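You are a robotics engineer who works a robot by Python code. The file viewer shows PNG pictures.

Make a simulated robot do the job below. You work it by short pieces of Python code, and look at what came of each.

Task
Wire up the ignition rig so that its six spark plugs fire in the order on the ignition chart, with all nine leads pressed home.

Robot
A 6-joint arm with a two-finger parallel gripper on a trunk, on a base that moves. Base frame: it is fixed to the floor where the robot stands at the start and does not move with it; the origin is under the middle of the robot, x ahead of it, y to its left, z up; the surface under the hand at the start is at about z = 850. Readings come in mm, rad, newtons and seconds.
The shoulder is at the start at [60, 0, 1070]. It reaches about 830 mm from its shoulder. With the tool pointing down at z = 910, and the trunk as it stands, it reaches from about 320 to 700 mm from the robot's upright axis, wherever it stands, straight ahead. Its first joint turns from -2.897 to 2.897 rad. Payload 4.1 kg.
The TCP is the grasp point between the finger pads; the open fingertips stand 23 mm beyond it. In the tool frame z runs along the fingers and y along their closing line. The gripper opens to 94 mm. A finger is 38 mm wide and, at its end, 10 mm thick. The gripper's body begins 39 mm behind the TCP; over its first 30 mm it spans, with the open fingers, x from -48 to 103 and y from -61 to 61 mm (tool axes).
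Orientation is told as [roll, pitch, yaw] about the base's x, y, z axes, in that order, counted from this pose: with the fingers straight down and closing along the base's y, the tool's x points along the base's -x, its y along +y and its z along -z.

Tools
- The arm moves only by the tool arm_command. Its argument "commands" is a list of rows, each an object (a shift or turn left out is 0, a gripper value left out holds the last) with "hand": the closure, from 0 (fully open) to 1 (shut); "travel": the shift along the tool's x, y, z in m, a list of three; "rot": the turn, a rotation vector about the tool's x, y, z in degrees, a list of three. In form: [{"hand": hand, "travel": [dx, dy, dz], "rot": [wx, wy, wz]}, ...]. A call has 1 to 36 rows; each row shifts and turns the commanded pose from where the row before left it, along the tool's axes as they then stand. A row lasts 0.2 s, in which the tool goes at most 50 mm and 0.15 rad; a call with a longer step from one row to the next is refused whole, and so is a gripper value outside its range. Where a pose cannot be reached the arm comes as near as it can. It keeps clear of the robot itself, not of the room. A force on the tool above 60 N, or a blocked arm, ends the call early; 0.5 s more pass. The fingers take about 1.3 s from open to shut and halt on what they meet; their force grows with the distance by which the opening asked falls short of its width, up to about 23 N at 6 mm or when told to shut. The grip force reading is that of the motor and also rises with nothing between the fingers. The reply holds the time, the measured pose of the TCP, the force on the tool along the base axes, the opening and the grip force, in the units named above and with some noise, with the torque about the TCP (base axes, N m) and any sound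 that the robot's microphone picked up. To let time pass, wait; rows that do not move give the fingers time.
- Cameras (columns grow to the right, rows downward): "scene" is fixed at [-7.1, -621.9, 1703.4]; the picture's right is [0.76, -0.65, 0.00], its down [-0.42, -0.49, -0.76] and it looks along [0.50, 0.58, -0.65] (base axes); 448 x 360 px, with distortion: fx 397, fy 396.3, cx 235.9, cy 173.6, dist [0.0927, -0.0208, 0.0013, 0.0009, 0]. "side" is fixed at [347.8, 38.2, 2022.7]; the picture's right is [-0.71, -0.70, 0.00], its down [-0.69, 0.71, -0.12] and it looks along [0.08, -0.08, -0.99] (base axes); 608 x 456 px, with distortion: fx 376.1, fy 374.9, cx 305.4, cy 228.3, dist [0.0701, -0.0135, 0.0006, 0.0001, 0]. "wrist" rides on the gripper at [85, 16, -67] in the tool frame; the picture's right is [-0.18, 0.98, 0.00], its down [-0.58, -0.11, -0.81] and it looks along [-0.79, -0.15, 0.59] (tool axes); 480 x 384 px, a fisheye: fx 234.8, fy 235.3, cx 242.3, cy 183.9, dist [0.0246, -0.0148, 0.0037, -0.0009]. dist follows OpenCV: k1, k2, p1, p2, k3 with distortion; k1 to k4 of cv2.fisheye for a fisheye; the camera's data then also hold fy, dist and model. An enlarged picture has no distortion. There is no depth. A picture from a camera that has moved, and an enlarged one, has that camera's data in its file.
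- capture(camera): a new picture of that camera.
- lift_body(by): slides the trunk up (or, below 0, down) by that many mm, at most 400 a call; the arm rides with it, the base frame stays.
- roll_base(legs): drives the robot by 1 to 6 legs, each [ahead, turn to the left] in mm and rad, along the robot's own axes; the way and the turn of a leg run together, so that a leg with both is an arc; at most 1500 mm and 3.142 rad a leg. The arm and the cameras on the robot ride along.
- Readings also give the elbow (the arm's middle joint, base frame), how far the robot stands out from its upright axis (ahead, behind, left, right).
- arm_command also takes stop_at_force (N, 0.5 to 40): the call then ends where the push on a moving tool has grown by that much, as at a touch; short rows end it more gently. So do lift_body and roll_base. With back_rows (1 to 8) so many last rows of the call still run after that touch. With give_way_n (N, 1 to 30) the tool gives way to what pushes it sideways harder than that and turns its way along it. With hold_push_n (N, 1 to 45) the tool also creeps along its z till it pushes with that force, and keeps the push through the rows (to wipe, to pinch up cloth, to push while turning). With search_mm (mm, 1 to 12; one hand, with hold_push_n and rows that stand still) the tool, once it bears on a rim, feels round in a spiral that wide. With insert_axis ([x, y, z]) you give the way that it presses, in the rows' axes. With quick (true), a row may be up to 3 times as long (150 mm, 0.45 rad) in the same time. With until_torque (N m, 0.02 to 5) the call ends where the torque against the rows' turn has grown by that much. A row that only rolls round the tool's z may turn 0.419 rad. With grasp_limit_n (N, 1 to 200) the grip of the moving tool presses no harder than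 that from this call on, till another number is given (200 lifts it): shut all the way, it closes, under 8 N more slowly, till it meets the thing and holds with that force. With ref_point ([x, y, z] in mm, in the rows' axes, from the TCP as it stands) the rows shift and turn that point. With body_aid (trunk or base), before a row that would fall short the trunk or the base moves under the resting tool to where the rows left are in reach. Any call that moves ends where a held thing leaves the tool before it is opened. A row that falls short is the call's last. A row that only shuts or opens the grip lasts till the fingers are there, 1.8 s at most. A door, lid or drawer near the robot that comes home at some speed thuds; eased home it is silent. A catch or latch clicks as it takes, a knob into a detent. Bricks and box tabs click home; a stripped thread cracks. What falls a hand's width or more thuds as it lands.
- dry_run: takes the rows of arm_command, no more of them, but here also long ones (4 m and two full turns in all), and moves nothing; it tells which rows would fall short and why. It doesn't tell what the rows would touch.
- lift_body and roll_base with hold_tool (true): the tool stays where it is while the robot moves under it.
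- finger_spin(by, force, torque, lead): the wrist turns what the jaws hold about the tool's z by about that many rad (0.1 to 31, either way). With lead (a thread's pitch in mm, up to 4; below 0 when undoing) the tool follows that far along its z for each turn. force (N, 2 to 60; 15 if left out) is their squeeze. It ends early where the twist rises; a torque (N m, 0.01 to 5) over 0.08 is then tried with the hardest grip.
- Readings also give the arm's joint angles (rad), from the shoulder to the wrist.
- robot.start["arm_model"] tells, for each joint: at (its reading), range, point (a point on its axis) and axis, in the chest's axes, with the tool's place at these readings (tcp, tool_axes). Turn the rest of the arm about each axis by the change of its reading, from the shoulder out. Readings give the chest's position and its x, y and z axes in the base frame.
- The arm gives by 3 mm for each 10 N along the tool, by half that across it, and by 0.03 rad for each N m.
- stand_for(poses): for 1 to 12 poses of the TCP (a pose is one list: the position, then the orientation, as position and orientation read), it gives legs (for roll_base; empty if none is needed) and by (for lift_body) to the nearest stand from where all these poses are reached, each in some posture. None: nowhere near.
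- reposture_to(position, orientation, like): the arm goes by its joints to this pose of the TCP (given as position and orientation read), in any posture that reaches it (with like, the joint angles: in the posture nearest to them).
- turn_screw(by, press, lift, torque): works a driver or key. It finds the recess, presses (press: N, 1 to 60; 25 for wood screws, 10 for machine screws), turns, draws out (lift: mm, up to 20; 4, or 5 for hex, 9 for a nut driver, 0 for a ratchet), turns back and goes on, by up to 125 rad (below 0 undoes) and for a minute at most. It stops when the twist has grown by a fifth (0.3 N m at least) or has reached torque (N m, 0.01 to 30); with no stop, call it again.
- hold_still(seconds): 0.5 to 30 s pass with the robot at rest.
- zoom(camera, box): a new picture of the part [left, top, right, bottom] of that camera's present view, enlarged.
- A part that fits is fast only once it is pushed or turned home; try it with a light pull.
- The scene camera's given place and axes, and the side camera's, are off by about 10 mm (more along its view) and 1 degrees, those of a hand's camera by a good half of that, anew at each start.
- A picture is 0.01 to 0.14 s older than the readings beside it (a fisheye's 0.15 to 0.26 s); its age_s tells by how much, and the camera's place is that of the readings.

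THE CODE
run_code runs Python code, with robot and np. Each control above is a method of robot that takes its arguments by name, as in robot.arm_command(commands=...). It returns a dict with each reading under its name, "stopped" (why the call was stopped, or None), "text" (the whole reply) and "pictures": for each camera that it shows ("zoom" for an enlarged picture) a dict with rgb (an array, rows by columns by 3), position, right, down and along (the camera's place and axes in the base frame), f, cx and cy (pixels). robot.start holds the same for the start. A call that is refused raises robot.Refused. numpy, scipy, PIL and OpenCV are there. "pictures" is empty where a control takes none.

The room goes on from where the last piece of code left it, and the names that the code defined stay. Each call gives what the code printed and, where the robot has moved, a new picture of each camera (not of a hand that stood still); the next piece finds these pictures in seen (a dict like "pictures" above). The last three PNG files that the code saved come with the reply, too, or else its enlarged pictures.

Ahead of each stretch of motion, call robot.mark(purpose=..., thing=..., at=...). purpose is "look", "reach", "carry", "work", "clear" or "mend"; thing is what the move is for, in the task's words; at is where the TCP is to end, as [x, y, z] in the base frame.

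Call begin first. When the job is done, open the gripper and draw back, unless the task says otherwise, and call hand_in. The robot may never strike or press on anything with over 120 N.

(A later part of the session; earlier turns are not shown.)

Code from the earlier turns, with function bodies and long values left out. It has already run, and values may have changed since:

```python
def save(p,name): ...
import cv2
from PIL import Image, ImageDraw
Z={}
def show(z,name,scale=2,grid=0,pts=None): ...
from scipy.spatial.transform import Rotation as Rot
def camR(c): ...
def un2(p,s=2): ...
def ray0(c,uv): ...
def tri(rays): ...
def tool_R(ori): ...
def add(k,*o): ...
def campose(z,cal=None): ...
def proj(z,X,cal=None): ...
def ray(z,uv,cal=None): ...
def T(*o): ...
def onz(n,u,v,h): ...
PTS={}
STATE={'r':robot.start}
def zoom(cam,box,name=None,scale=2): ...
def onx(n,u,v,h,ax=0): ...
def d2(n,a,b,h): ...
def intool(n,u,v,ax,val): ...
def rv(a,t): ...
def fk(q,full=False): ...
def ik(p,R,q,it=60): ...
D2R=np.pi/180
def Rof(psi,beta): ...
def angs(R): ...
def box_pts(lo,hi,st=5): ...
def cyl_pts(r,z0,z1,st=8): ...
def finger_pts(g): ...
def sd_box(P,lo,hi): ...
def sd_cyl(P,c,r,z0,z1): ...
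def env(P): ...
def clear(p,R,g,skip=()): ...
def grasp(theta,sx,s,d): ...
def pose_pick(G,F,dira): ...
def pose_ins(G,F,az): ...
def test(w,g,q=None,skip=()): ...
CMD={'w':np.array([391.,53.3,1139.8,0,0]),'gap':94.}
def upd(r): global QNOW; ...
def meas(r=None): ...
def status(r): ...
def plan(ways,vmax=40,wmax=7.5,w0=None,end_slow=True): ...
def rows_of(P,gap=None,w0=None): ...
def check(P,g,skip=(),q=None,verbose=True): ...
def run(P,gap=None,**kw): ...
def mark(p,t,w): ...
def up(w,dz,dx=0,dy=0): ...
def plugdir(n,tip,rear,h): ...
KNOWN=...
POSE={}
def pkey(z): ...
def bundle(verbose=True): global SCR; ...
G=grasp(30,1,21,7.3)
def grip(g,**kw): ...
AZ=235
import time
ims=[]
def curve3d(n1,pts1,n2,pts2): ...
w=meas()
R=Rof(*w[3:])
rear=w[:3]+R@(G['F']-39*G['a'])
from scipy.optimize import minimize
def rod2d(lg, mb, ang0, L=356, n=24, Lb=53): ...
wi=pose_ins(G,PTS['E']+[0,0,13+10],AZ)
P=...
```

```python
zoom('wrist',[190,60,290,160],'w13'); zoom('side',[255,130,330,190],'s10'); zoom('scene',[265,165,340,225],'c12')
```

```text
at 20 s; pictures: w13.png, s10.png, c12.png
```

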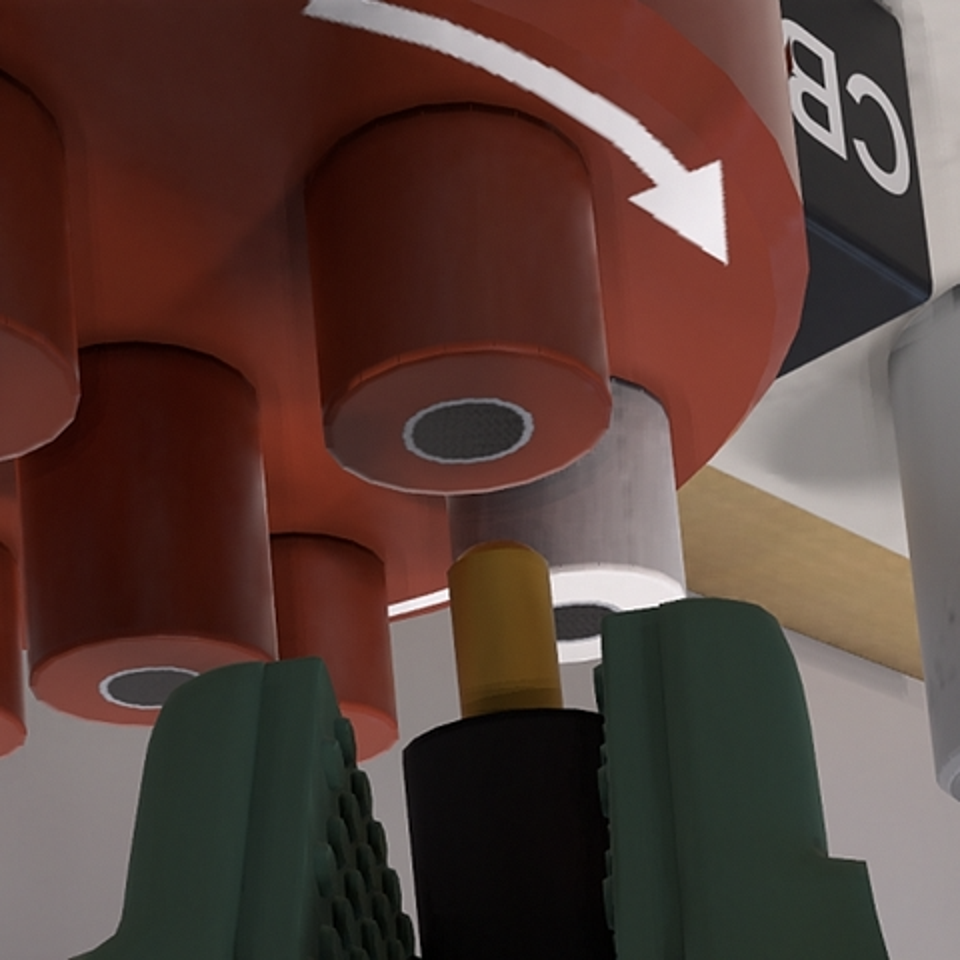

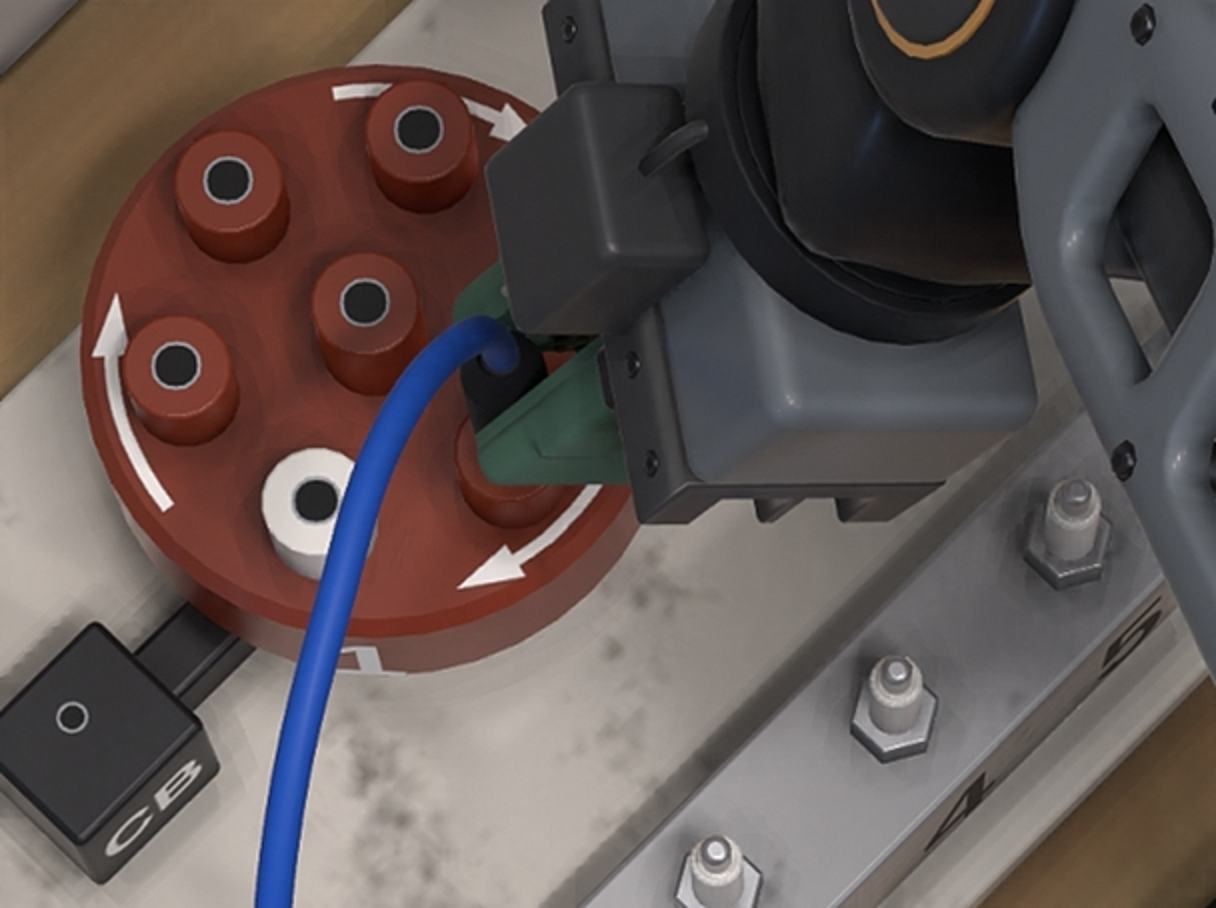

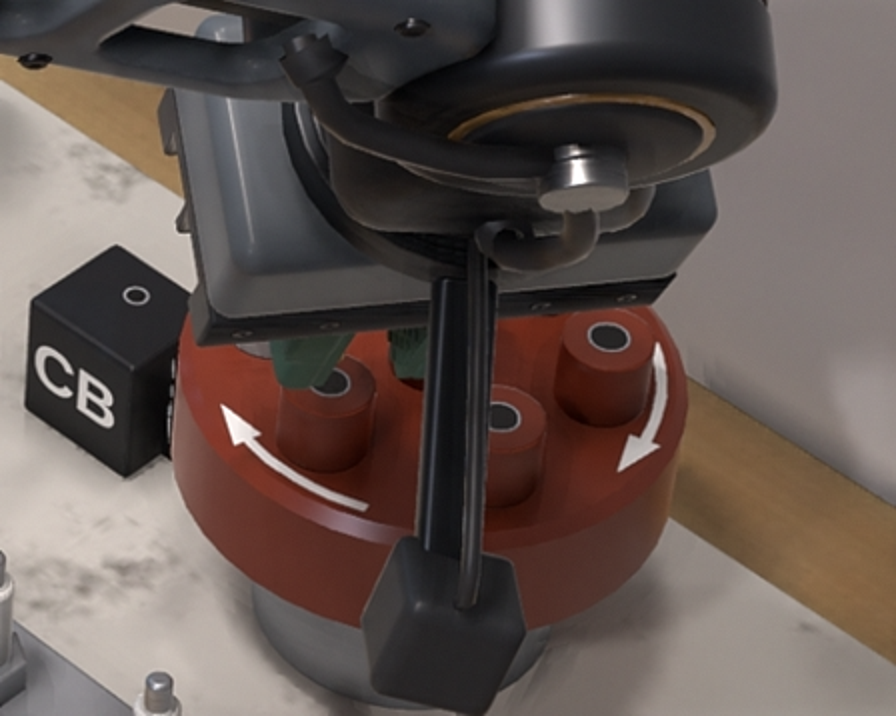

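```python
def totool(z,X): return (np.array(X)-z['tp'])@z['tR']
def circ(c,a,r,n=40):
    a=a/np.linalg.norm(a); u=np.cross(a,[.3,.5,.81]);u/=np.linalg.norm(u);v=np.cross(a,u); t=np.linspace(0,2*np.pi,n)
    return c+r*(np.outer(np.cos(t),u)+np.outer(np.sin(t),v))
def overlay(n,curves,name='o',scale=2):
    z=Z[n]; im=Image.fromarray(z['rgb']); im=im.resize((im.width*scale,im.height*scale),Image.BICUBIC); d=ImageDraw.Draw(im)
    for c,col in curves:
        uv=(proj(z,c)+.5)*scale-.5; d.line([tuple(p) for p in uv],fill=col,width=1)
    im.save(name+'.png')
SHAPE={'pin':[(13,2.2),(12,3.25),(0,3.25),(0,7.5),(-30,7.5),(-39,3.6)],'boot':[(0,8.2),(0,4.7),(-43.5,8.2),(-53,3.6)],'small':[(11,1.3),(10,2),(0,2),(0,4.8),(-18,4.8),(-28,2)]}
def plugcurves(F,a,kind,col=(0,255,0)): return [(circ(F+a*s,a,r),col) for s,r in SHAPE[kind]]
def held(n,G,kind):
    z=Z[n]; return plugcurves(z['tp']+z['tR']@G['F'],z['tR']@G['a'],kind)
print('tip in tool at pickup',totool(Z['w11'],onz('w11',420,186,857.5)),'rear',totool(Z['w11'],onz('w11',477,752,857.5)),'model tip',G['F']+13*G['a'],'rear',G['F']-39*G['a'])
print('E seen at',onz('w13',468,430,958), 'E proj',(proj(Z['w13'],PTS['E'])+.5)*2-.5)
print('rear from side',intool('s10',497,355,1,0))
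overlay('w13',held('w13',G,'pin')+[(circ(PTS[k],np.array([0,0,1.]),r),(255,255,0)) for k in 'EMW' for r in (4.3,10.5)],'o1')
overlay('s10',held('s10',G,'pin'),'o2')
```

```text
tip in tool at pickup [ 5.4  1.5 49.5] rear [-20.5   1.9   4.6] model tip [ 4.3  0.  48.8] rear [-21.7   0.    3.8]
E seen at [ 619.4 -155.7  958. ] E proj [454. 446.]
rear from side [-17.6   0.    9.2]
at 20 s; pictures: o1.png, o2.png
```

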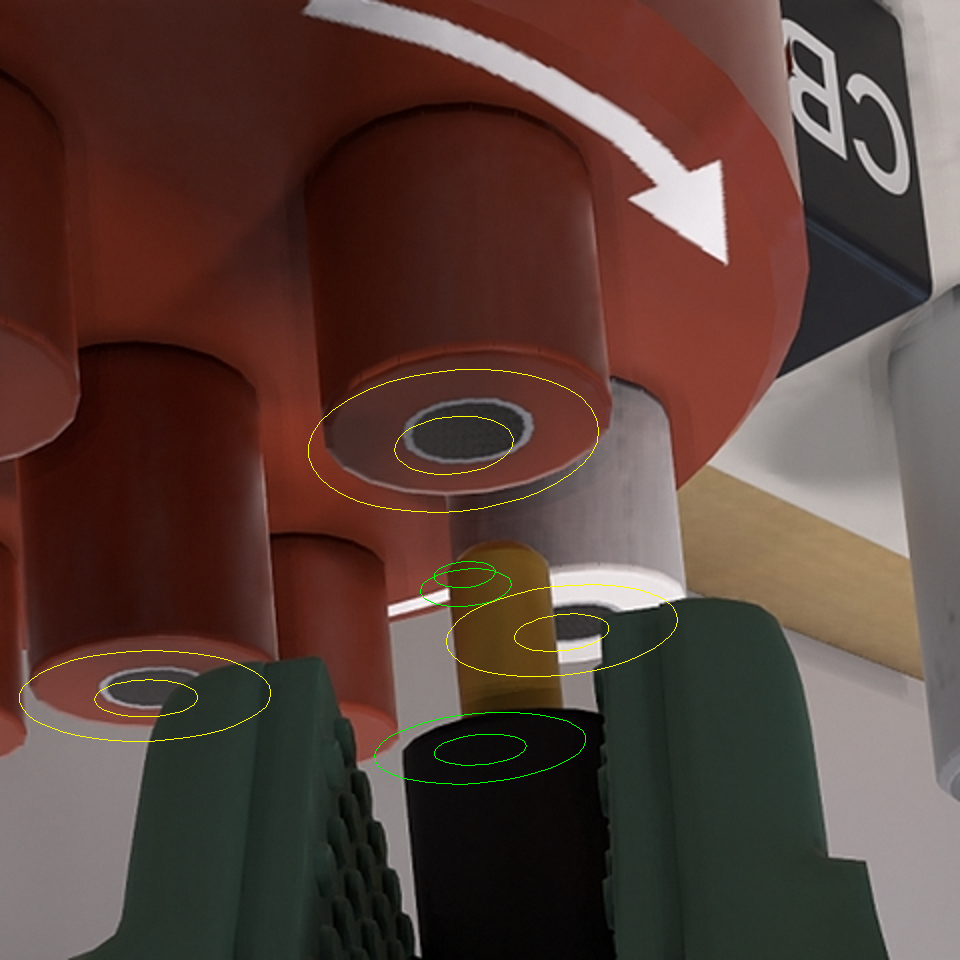

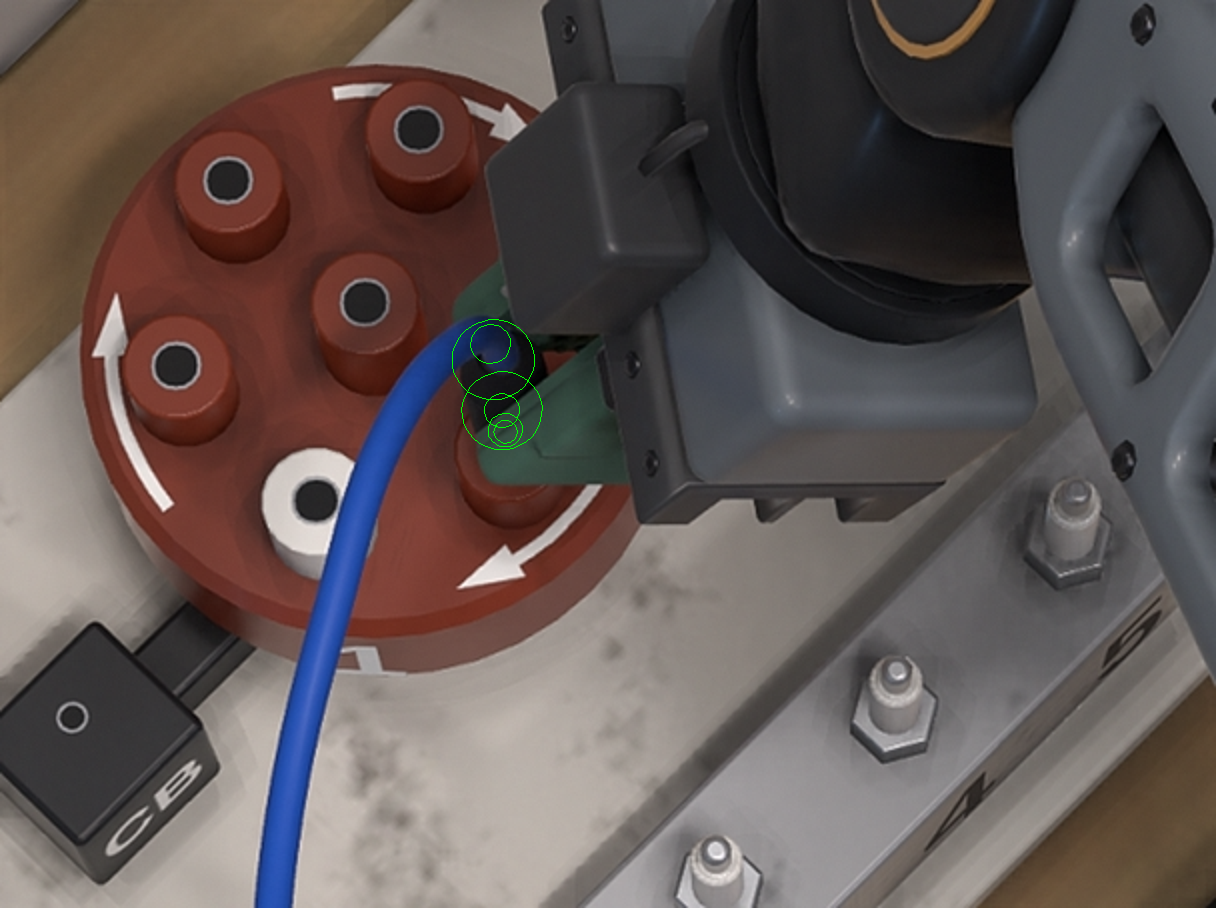

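```python
zoom('wrist',[125,50,275,170],'w14'); zoom('wrist',[290,10,420,170],'w15')
```

```text
at 20 s; pictures: w14.png, w15.png
```

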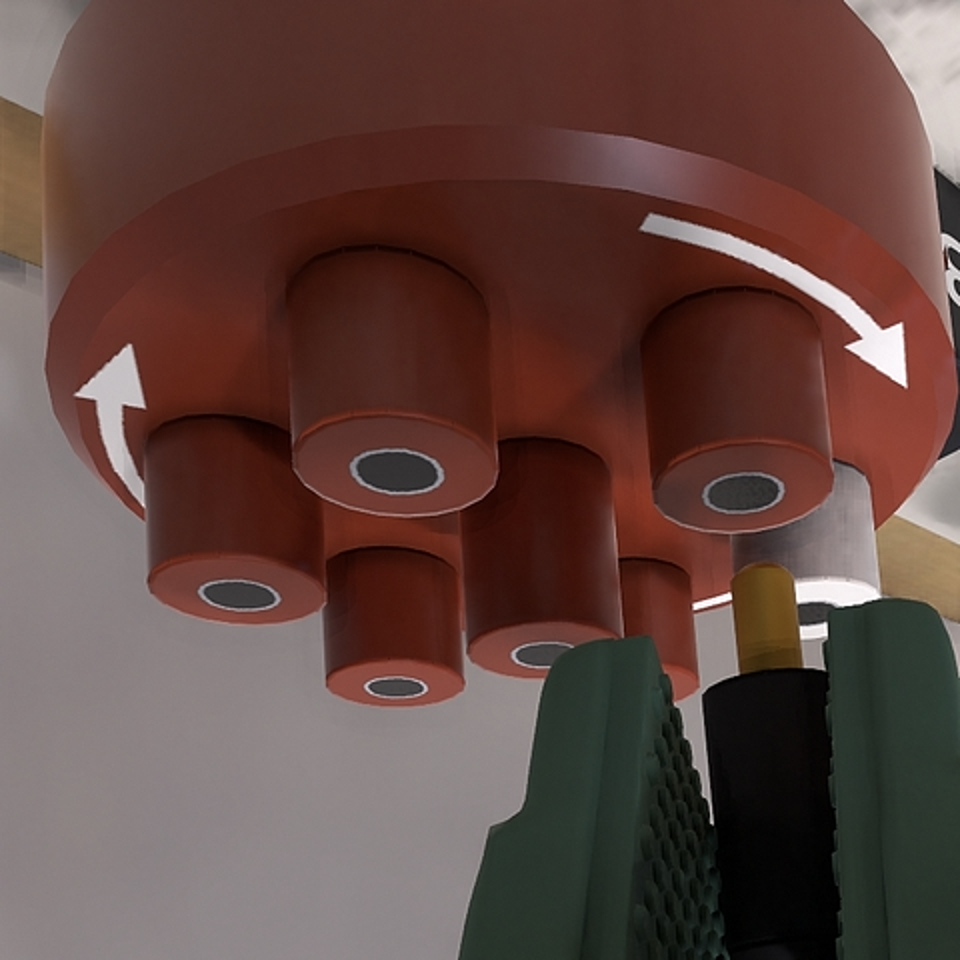

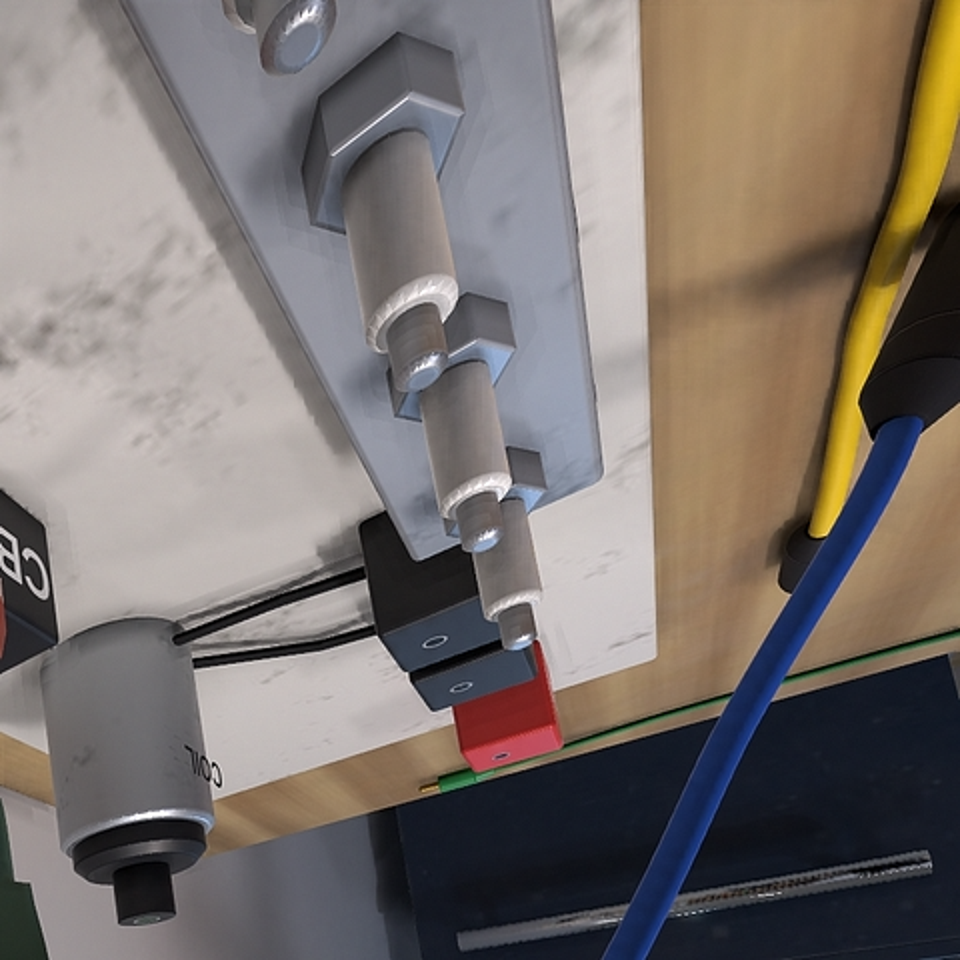

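```python
add('E',('w13',468,430.5),('w14',743,493));add('D',('w14',397,471));add('C',('w14',239,595));add('B',('w14',396,687));add('M',('w14',547,655))
add('MI',('w15',435,641));add('PL',('w15',461,687));add('12V',('w15',501,756));add('COIL',('w15',147,918));add('P4',('w15',298,42));add('P3',('w15',421,373));add('P2',('w15',484,540));add('P1',('w15',520,641));add('gF',('w15',420,789))
add('A',('s10',176,365));add('B',('s10',228,180));add('C',('s10',419,130));add('M',('s10',365,302));add('CB',('s10',72,717),('c12',136,295));add('C',('c12',608,337))
KNOWN[:]=[k[:4]+(1.5,) for k in KNOWN]
bundle()
def cpose(z):
    p,R=campose(z)
    if z['cam']=='wrist' and pkey(z) in POSE:
        v=POSE[pkey(z)]; dR=Rot.from_rotvec(v[3:]/1000).as_matrix(); return z['tp']+v[:3]+dR@(p-z['tp']),dR@R
    return p,R
print('tip in tool at pickup',totool(Z['w11'],onz('w11',420,186,857.5)),'rear',totool(Z['w11'],onz('w11',477,752,857.5)))
```

```text
side [-5.9 -0.3  7.7] [0.04, 0.11, -0.02]
scene [ 7.1 12.8 15.5] [0.21, 1.0, 1.46]
wrist [-1.9 -1.9 -3.5] [0.24, 0.53, -0.36]
W [ 640.2 -121.8  957.5] []
A [ 678.  -121.9  957.6] []
B [ 696.9 -154.5  957.5] []
C [ 677.9 -187.4  957.5] []
D [ 640.  -187.3  957.5] []
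E [ 621.3 -154.5  957.5] []
M [ 659.  -154.5  964.6] []
CB [659.1 -65.  899.8] []
P3 [ 541.6 -129.7  938.6] []
P4 [ 541.4 -179.5  938.8] []
P5 [ 541.5 -229.1  938.7] [('w6', 0.6)]
P6 [ 541.2 -278.8  938.5] []
12V [564.7 183.9 899.8] []
yR [ 467.  -236.2  858.2] [('w2', 0.6)]
b1R [ 432.8 -126.9  858.1] [('s3', 0.9)]
b2R [ 385.1 -198.4  858.5] [('w2', 0.5)]
b3R [ 336.  -231.8  858.1] []
rR [ 290.7 -183.8  854.9] []
b4R [ 268.1 -122.   858.7] []
gN [309.4 361.2 855.2] []
corner [510.7 237.1 860.3] [('s4', 0.6), ('w3', 0.6)]
corner2 [ 510.7 -318.2  859.7] [('s5', 0.9), ('c4', 0.5)]
corner3 [ 727.7 -317.9  860.5] [('s5', 0.5), ('w8', 1.3)]
PL [564.8  89.3 899.8] []
MI [564.7  44.3 899.8] []
COIL [664.2  39.5 964.3] []
P1 [541.7 -30.2 938.5] [('s2', 1.0), ('w2', 0.5)]
P2 [541.7 -79.9 938.6] [('w6', 0.7)]
yL [467.2 220.2 858.1] []
b3L [333.1 225.9 858.2] [('w3', 0.5), ('c2', 0.6)]
b6N [ 259.1 -402.9  858.5] []
gF [620.3 360.6 854.6] [('w3', 1.6), ('w15', 0.6)]
rL [289.6 127.3 854.9] []
b4L [268.8 335.8 858.2] []
b5F [ 718.1 -349.1  858.2] []
[('K', 'w6', 0.4), ('K', 'w6', 1.3), ('K', 'w5', 0.3), ('K', 'w5', 0.6), ('K', 'c6', 0.8), ('K', 'c6', 0.6), ('K', 'w7', 0.7), ('K', 'w7', 0.9), ('K', 'w7', 0.9), ('K', 's8', 0.8), ('K', 's8', 1.1), ('K', 'c10', 1.3), ('K', 'c10', 2.1), ('S', 'w10', 0.1), ('S', 'w10', 0.1), ('S', 'w10', 0.0), ('S', 'w10', 0.1), ('S', 's8', 0.1), ('S', 's8', 0.1), ('S', 's8', 0.3), ('S', 'c10', 0.2), ('S', 'c10', 0.1), ('S', 'c10', 0.0), ('S', 'c10', 0.1), ('S', 'c6', 0.2), ('S', 'c6', 0.1), ('S', 'c6', 0.1), ('S', 'c6', 0.2)]
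[ 26.   39.2  21.5 -47.9] {(np.float64(390.2), np.float64(52.4), np.float64(1139.5)): array([-0.1, -0. , -0.6,  2.2,  1.3, -0.3]), (np.float64(431.9), np.float64(-82.1), np.float64(919.4)): array([-0.4,  0.2,  0.3,  0.3,  0.8,  0.2]), (np.float64(610.1), np.float64(-171.7), np.float64(1012.1)): array([ 0.5, -0.1,  0.3,  0.1, -0.2, -0. ])}
tip in tool at pickup [ 5.3  1.5 49.4] rear [-20.5   1.9   4.6]
at 20 s; pictures: none, as the robot has not moved
```

```python
G['F']=np.array([-1.2,1.6,38.1])
def tipnow(G,L,r=None):
    r=STATE['r'] if r is None else r
    return np.array(r['position'])+tool_R(r['orientation'])@(G['F']+L*G['a'])
def hole_in(n,uv,k):
    # point on the ray through the seen hole that is nearest to the calibrated hole
    o,d=ray(Z[n],un2(uv)); return o+d*((PTS[k]-o)@d)
H=hole_in('w13',(468,430.5),'E'); t=tipnow(G,13); print(H,t,H-t)
d=H-t
w=CMD['w']+[d[0],d[1],0,0,0]
wh=up(w,d[2]-13); print(wh)
mark('work','press the blue lead into the tower for plug 4',wh)
P=np.array([up(w,-3),up(w,-6)]+[up(w,z) for z in np.arange(-8,d[2]-13.1,-2)]+[wh])
r=run(P,stop_at_force=5); print(tipnow(G,0))
zoom('wrist',[190,60,290,160],'w16')
```

```text
[ 620.8 -154.3  957.2] [ 620.2 -154.3  966.7] [ 0.5  0.1 -9.5]
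[ 610.6 -171.5  989.7   55.    30. ]
t 22.5 stop stopped in row 8: the force on the tool changed by as much as was asked; the commanded pose now lies on the row's line, as far along as the tool got meas [ 610.2 -170.8 1001.1   55.1   29.9] cmd [ 610.2 -170.8 1001.1   55.1   29.9] F [0.7, 1.1, 0.5] gap 14.7 gf 22.7 q [ 26.  43.  74.  34.  63. -97.]
    joints allow a turn about the tool's z of : [4.712, -1.222]
    stopped in row 8 : the force on the tool changed by as much as was asked; the commanded pose now lies on the row's line, as far along as the tool got
[ 620.3 -153.5  968.7]
at 23 s; pictures: scene, wrist, side, w16.png
```

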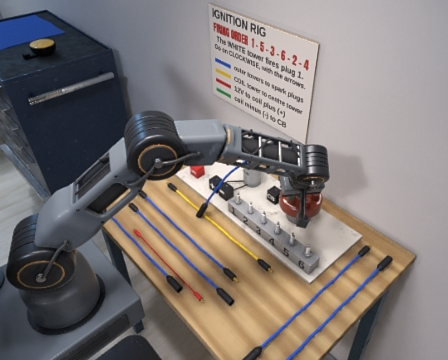

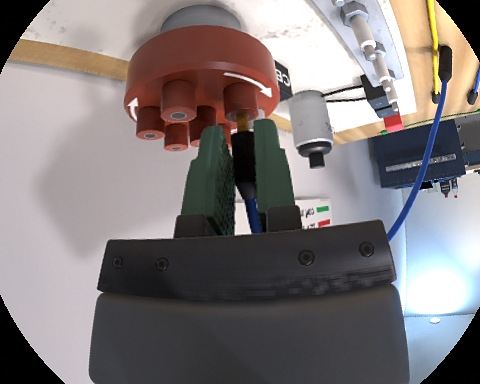

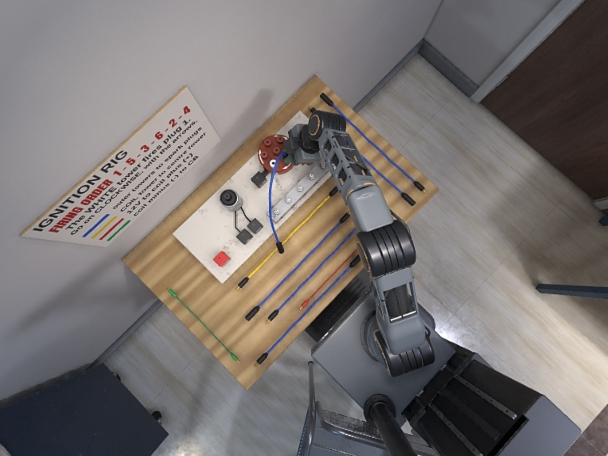

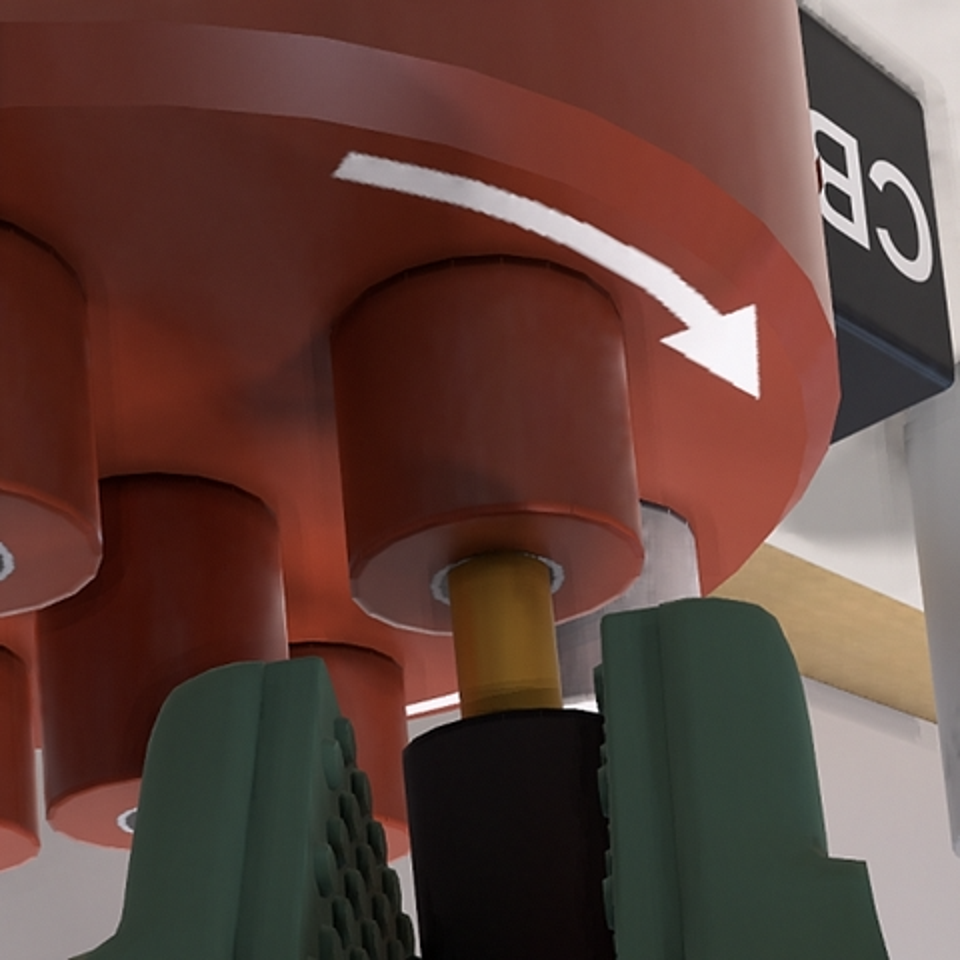

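```python
w=CMD['w'].copy()
P=np.array([up(w,-z) for z in np.arange(1.5,17,1.5)])
r=run(P,stop_at_force=20); print(r['text']); print(tipnow(G,0))
zoom('wrist',[190,60,290,160],'w16')
```

```text
t 25.1 stop None meas [ 610.  -170.   988.9   54.8   30.7] cmd [ 610.2 -170.8  984.6   55.1   29.9] F [4.9, 1.5, 9.3] gap 14.7 gf 22.9 q [ 26.  44.  75.  35.  61. -98.]
    joints allow a turn about the tool's z of : [4.712, -1.222]
    heard : snap
t: 25.1
position: [610.0, -170.0, 988.9]
orientation: [-0.01, -0.535, 0.962]
wrist_force: [4.9, 1.5, 9.3]
moment: [0.21, -0.28, -0.05]
finger_gap: 14.7
gripper_force: 22.9
joint angles: [0.456, 0.763, 0.0, 1.307, 0.611, 1.063, -1.719]
elbow: [276.1, -104.2, 1269.2]
joints allow a turn about the tool's z of: [4.712, -1.222]
trunk travel left (down, up): [-500.0, 90.0]
robot x, y, heading: [-0.3, 0.6, -0.001]
stands out: [652.0, 255.0, 273.0, 307.0]
chest position: [-0.4, 0.1, 1069.3]
chest axes: [[1.0, 0.0001, 0.0003], [-0.0001, 1.0, -0.0003], [-0.0003, 0.0003, 1.0]]
heard: snap
[ 620.7 -152.5  956.7]
at 25 s; pictures: scene, wrist, side, w16.png
```

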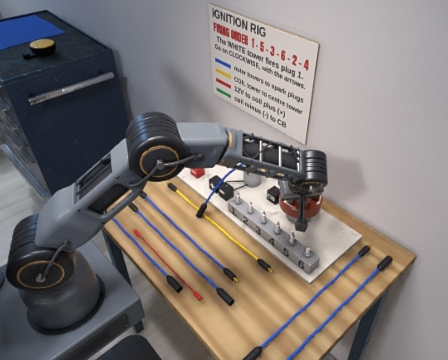

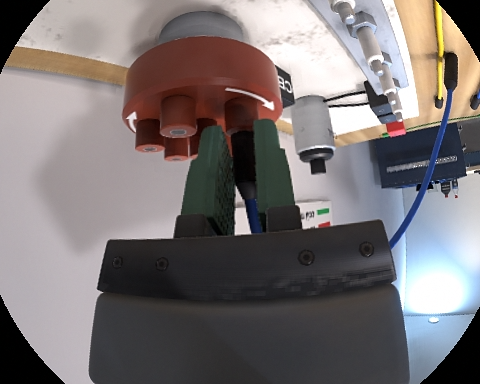

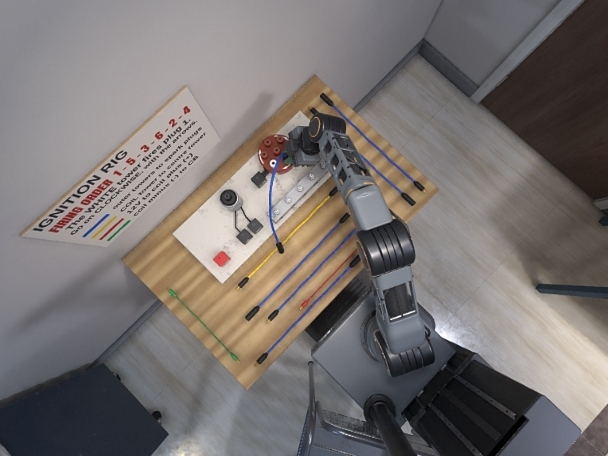

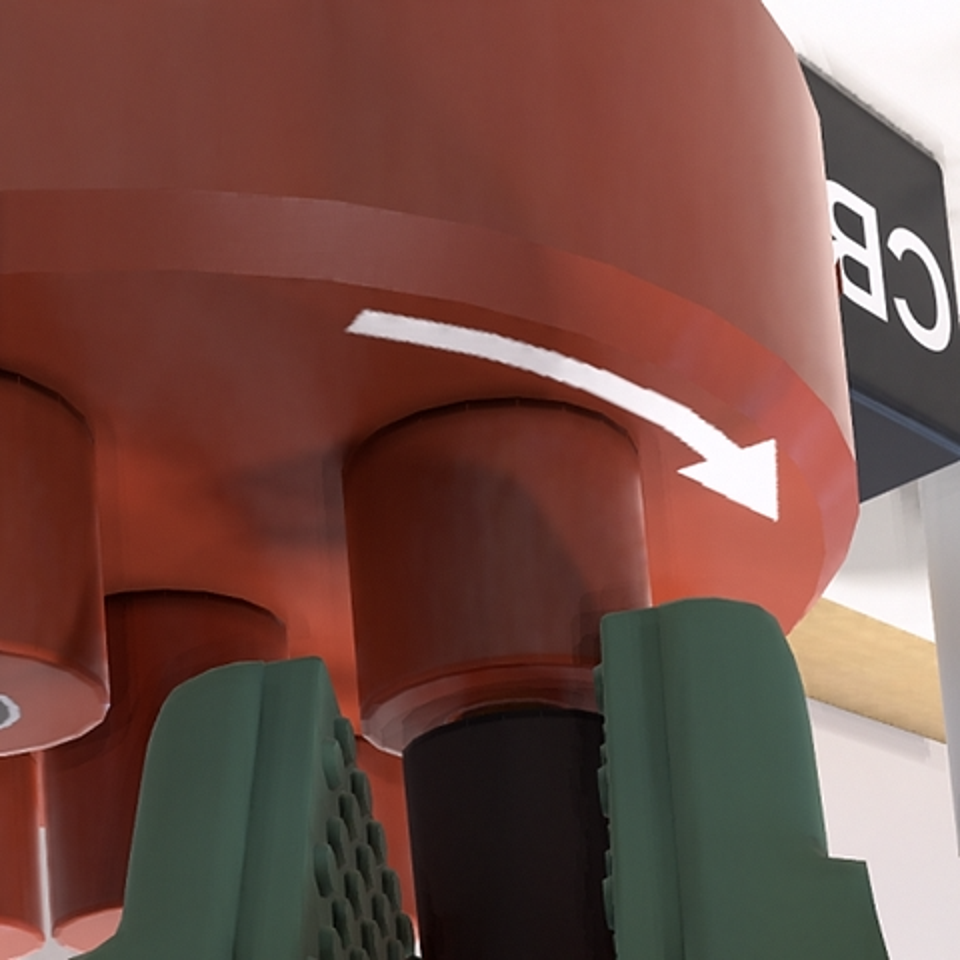

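```python
w=CMD['w'].copy()
r=run(np.array([up(w,-1.5,.5),up(w,-3,1)])); print(tipnow(G,0))
zoom('wrist',[215,105,275,155],'w17')
```

```text
t 25.6 stop None meas [ 610.3 -170.4  988.3   55.    30.6] cmd [ 611.2 -170.8  981.6   55.1   29.9] F [2.8, 0.5, 12.9] gap 14.7 gf 23.3 q [ 26.  44.  75.  35.  61. -98.]
    joints allow a turn about the tool's z of : [4.712, -1.222]
[ 620.8 -152.8  956.1]
at 26 s; pictures: scene, wrist, side, w17.png
```

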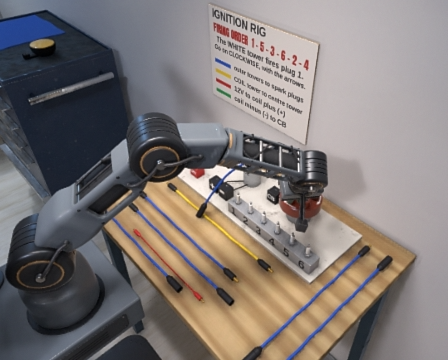

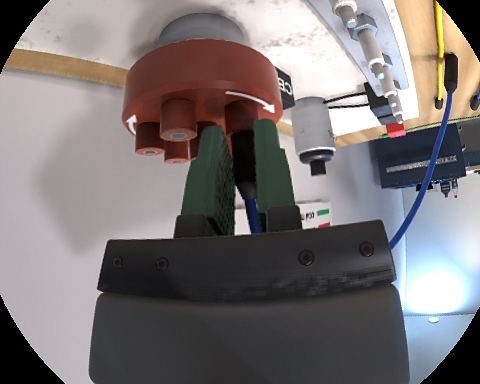

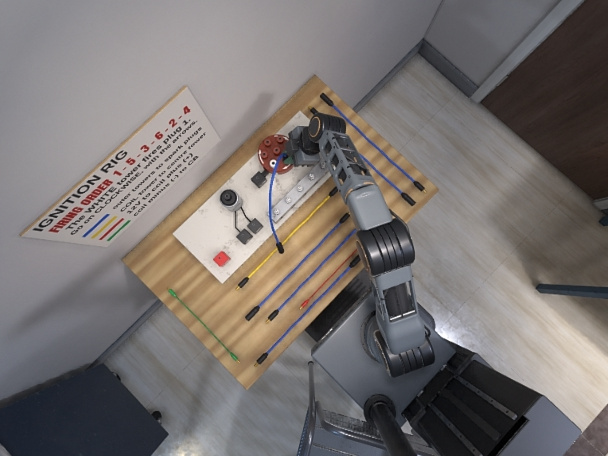

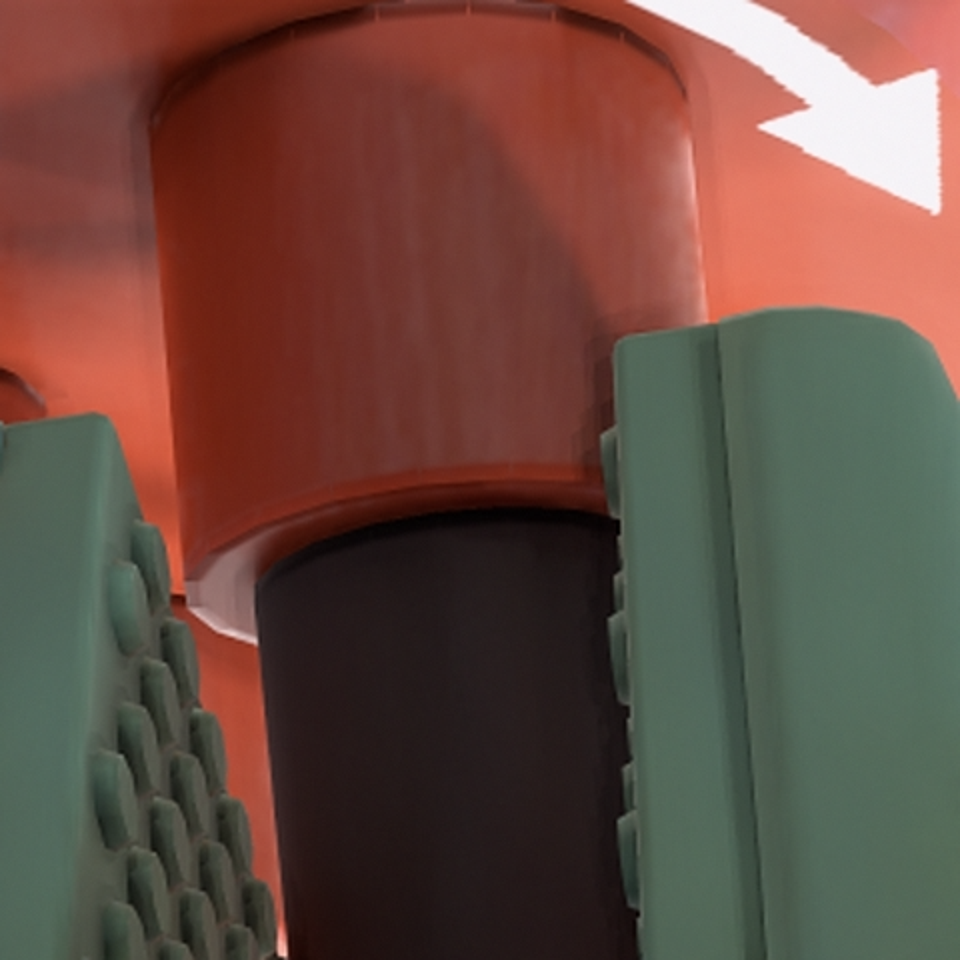

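```python
m=meas(); w=CMD['w'].copy(); w[:2]=(611,-170.5)
w[2]=m[2]
r=run(np.array([up(w,-2),up(w,2.5),up(w,2.5),up(w,2.5)])); print(tipnow(G,0))
zoom('wrist',[215,105,275,155],'w17'); zoom('side',[245,195,320,265],'s11'); zoom('scene',[175,170,250,230],'c13')
```

```text
t 26.5 stop None meas [ 610.6 -170.   988.6   55.1   29.9] cmd [ 611.  -170.5  990.8   55.1   29.9] F [4.5, 0.4, -4.9] gap 14.7 gf 23.3 q [ 26.  44.  75.  34.  61. -98.]
    mean force : [4.71, -0.34, -5.66]
    joints allow a turn about the tool's z of : [4.712, -1.222]
[ 620.8 -152.7  956.2]
at 27 s; pictures: scene, wrist, side, w17.png, s11.png, c13.png
```

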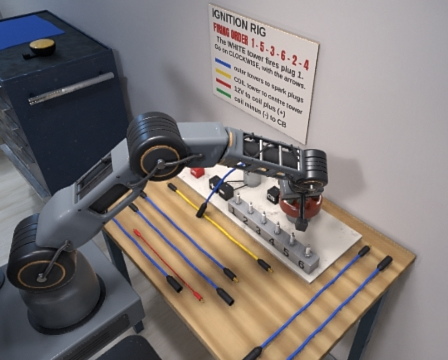

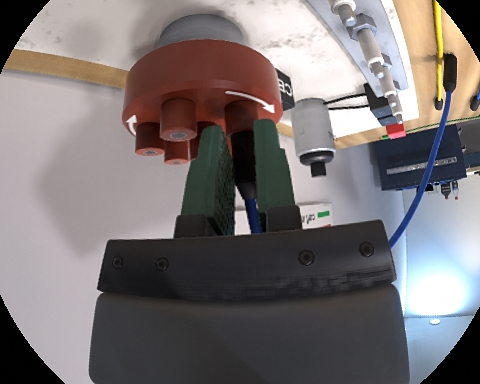

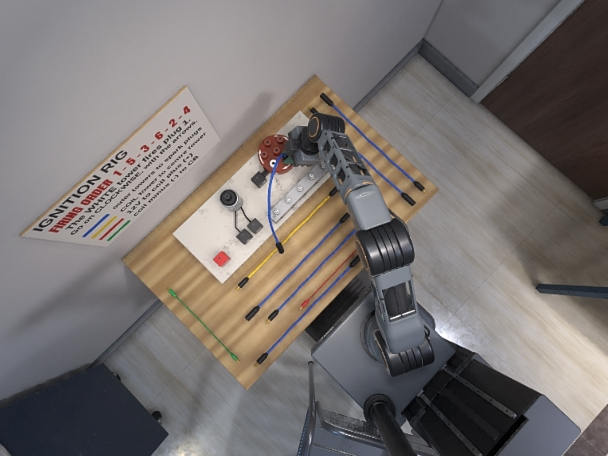

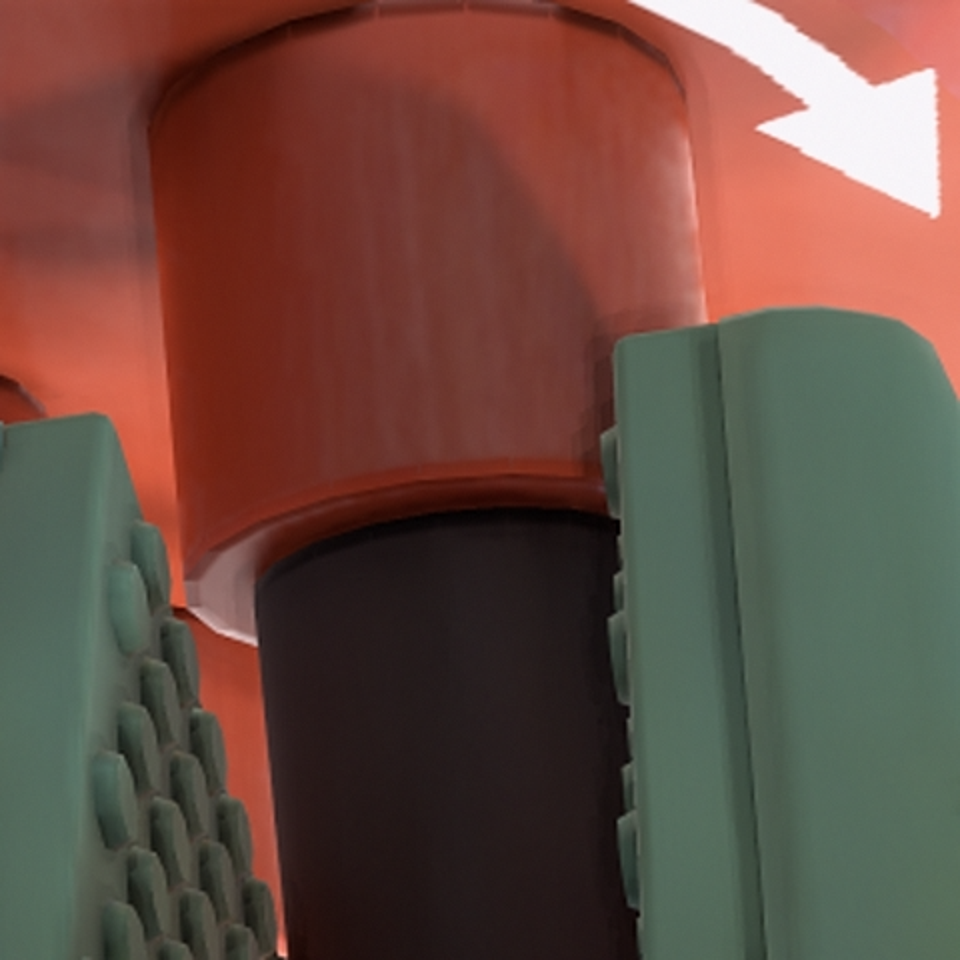

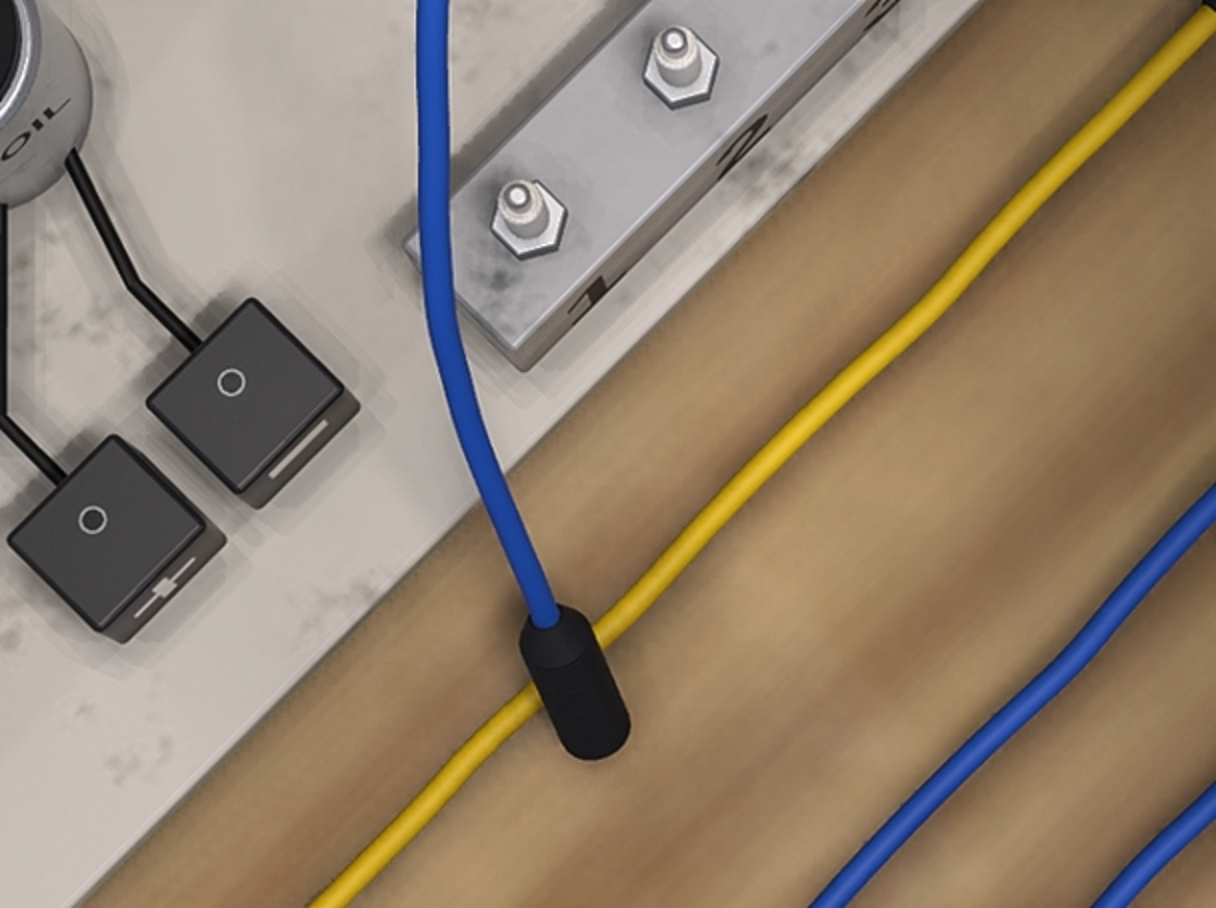

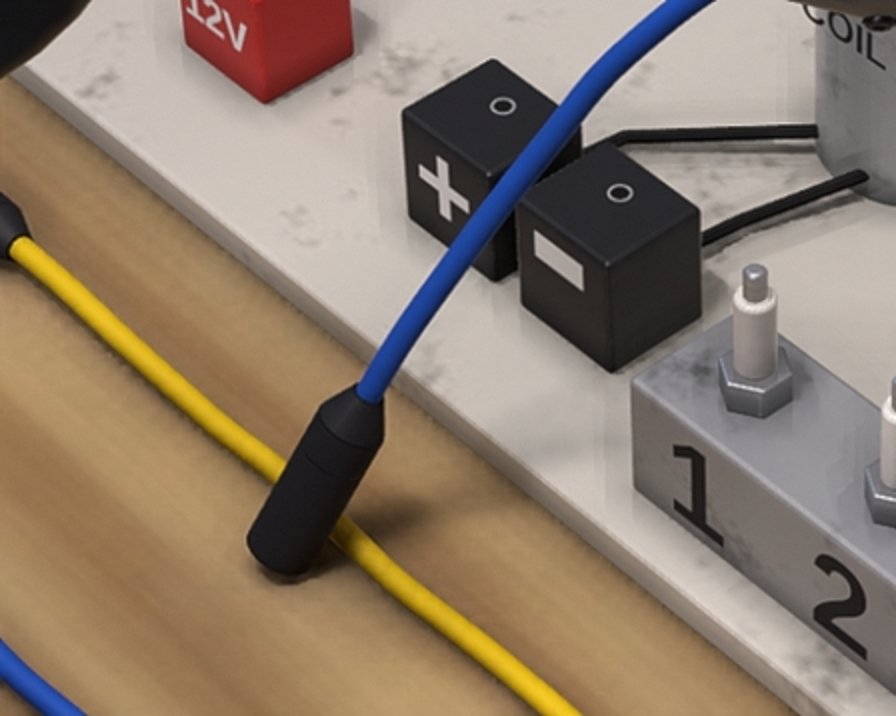

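```python
from scipy.spatial import ConvexHull
from scipy.ndimage import map_coordinates, gaussian_filter
SHAPE={'pin':[(13,2.3),(12,3.5),(0,3.5),(0,7.5),(-30,7.5),(-39,3.8)],'boot':[(0,8.2),(-43.5,8.2),(-53,3.8)],'small':[(11,1.3),(10,2),(0,2),(0,4.8),(-18,4.8),(-28,2.2)]}
BODYS={'pin':SHAPE['pin'][3:],'boot':SHAPE['boot'],'small':SHAPE['small'][3:]}
LEN={'pin':39,'boot':53,'small':28}; PIN={'pin':13,'boot':0,'small':11}
def sil(z,F,a,shape,n=90):
    uv=proj(z,np.vstack([circ(F+a*s,a,r,28) for s,r in shape])); h=uv[ConvexHull(uv).vertices]; h=np.vstack([h,h[:1]])
    s=np.r_[0,np.cumsum(np.linalg.norm(np.diff(h,axis=0),axis=1))]; t=np.linspace(0,s[-1],n,endpoint=False)
    g=lambda t:np.stack([np.interp(t%s[-1],s,h[:,0]),np.interp(t%s[-1],s,h[:,1])],1)
    p=g(t); tg=g(t+.7)-g(t-.7); tg/=np.linalg.norm(tg,axis=1)[:,None]; return p,np.stack([tg[:,1],-tg[:,0]],1)
def fitplug(names,F,a,kind,save=True,dr=0):
    ims={n:[gaussian_filter(np.sqrt(Z[n]['rgb'][...,c].astype(float)),.7) for c in range(3)] for n in names}
    a=a/np.linalg.norm(a); u=np.cross(a,[.3,.5,.81]);u/=np.linalg.norm(u);v=np.cross(a,u); L=LEN[kind]; C=F-a*L/2
    def pose(x):
        b=a+(u*x[3]+v*x[4])/(L/2); b/=np.linalg.norm(b); return C+x[:3]+b*L/2,b
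    def score(x,wmm):
        f,b=pose(x); tot=0
        for n in names:
            z=Z[n]; w=max(1.,wmm*z['f']/abs((f-campose(z)[0])@campose(z)[1][:,2]))
            for shape,wt,np_ in [([(s,r+dr) for s,r in BODYS[kind]],1,90)]+([(SHAPE[kind][:3],.3,40)] if kind!='boot' else []):
                p,nn=sil(z,f,b,shape,np_); d=0
                for im in ims[n]:
                    d=d+(map_coordinates(im,(p+w*nn).T[::-1],order=1,mode='nearest')-map_coordinates(im,(p-w*nn).T[::-1],order=1,mode='nearest'))**2
                tot+=wt*np.tanh(np.sqrt(d)/6).mean()
        return -tot
    x=np.zeros(5)
    for wmm,st in [(1.5,1.2),(.7,.6),(.3,.3)]:
        x=minimize(score,x,args=(wmm,),method='Nelder-Mead',options=dict(initial_simplex=np.vstack([x,x+st*np.eye(5)]),xatol=.03,fatol=1e-4,maxfev=400)).x
    f,b=pose(x)
    if save: showplug(names,f,b,kind)
    print('F',f,'dir %.1f dip %.1f'%(np.degrees(np.arctan2(b[1],b[0])),np.degrees(np.arcsin(-b[2]))),'moved',x,'score %.2f'%-score(x,.3))
    return f,b
def showplug(names,f,b,kind,name='fit'):
    tiles=[]
    for n in names:
        z=Z[n]; c=proj(z,f-b*(LEN[kind]-PIN[kind])/2); h=40*z['f']/abs((f-campose(z)[0])@campose(z)[1][:,2]); k=220/h
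        M=np.array([[k,0,220-k*c[0]],[0,k,220-k*c[1]]]); t=cv2.warpAffine(z['rgb'],M,(440,440),flags=cv2.INTER_CUBIC)
        t=(255*(t/255.)**.75).astype(np.uint8)
        for shape in [BODYS[kind]]+([SHAPE[kind][:3]] if kind!='boot' else []):
            for p in sil(z,f,b,shape,50)[0]: cv2.circle(t,tuple(np.round(M@[*p,1]).astype(int).tolist()),1,(0,255,0),-1)
        tiles.append(t)
    Image.fromarray(np.hstack(tiles)).save(name+'.png')
def guess(front,rear):
    f,e1=T(*front); b,e2=T(*rear); a=f-b; print('guess len %.1f'%np.linalg.norm(a),np.round(e1,1),np.round(e2,1)); return f,a/np.linalg.norm(a)
f,a=guess([('s11',594,727),('c13',283,548)],[('s11',543,618),('c13',371,395)])
Fb,ab=fitplug(['s11','c13'],f,a,'boot')
```

```text
guess len 49.9 [0.3 0.3] [0.4 0.4]
F [451.7  42.6 853.6] dir 155.1 dip 60.9 moved [-1.3  0.2 -0.6  0.3 -0.3] score 1.24
at 27 s; pictures: fit.png
```

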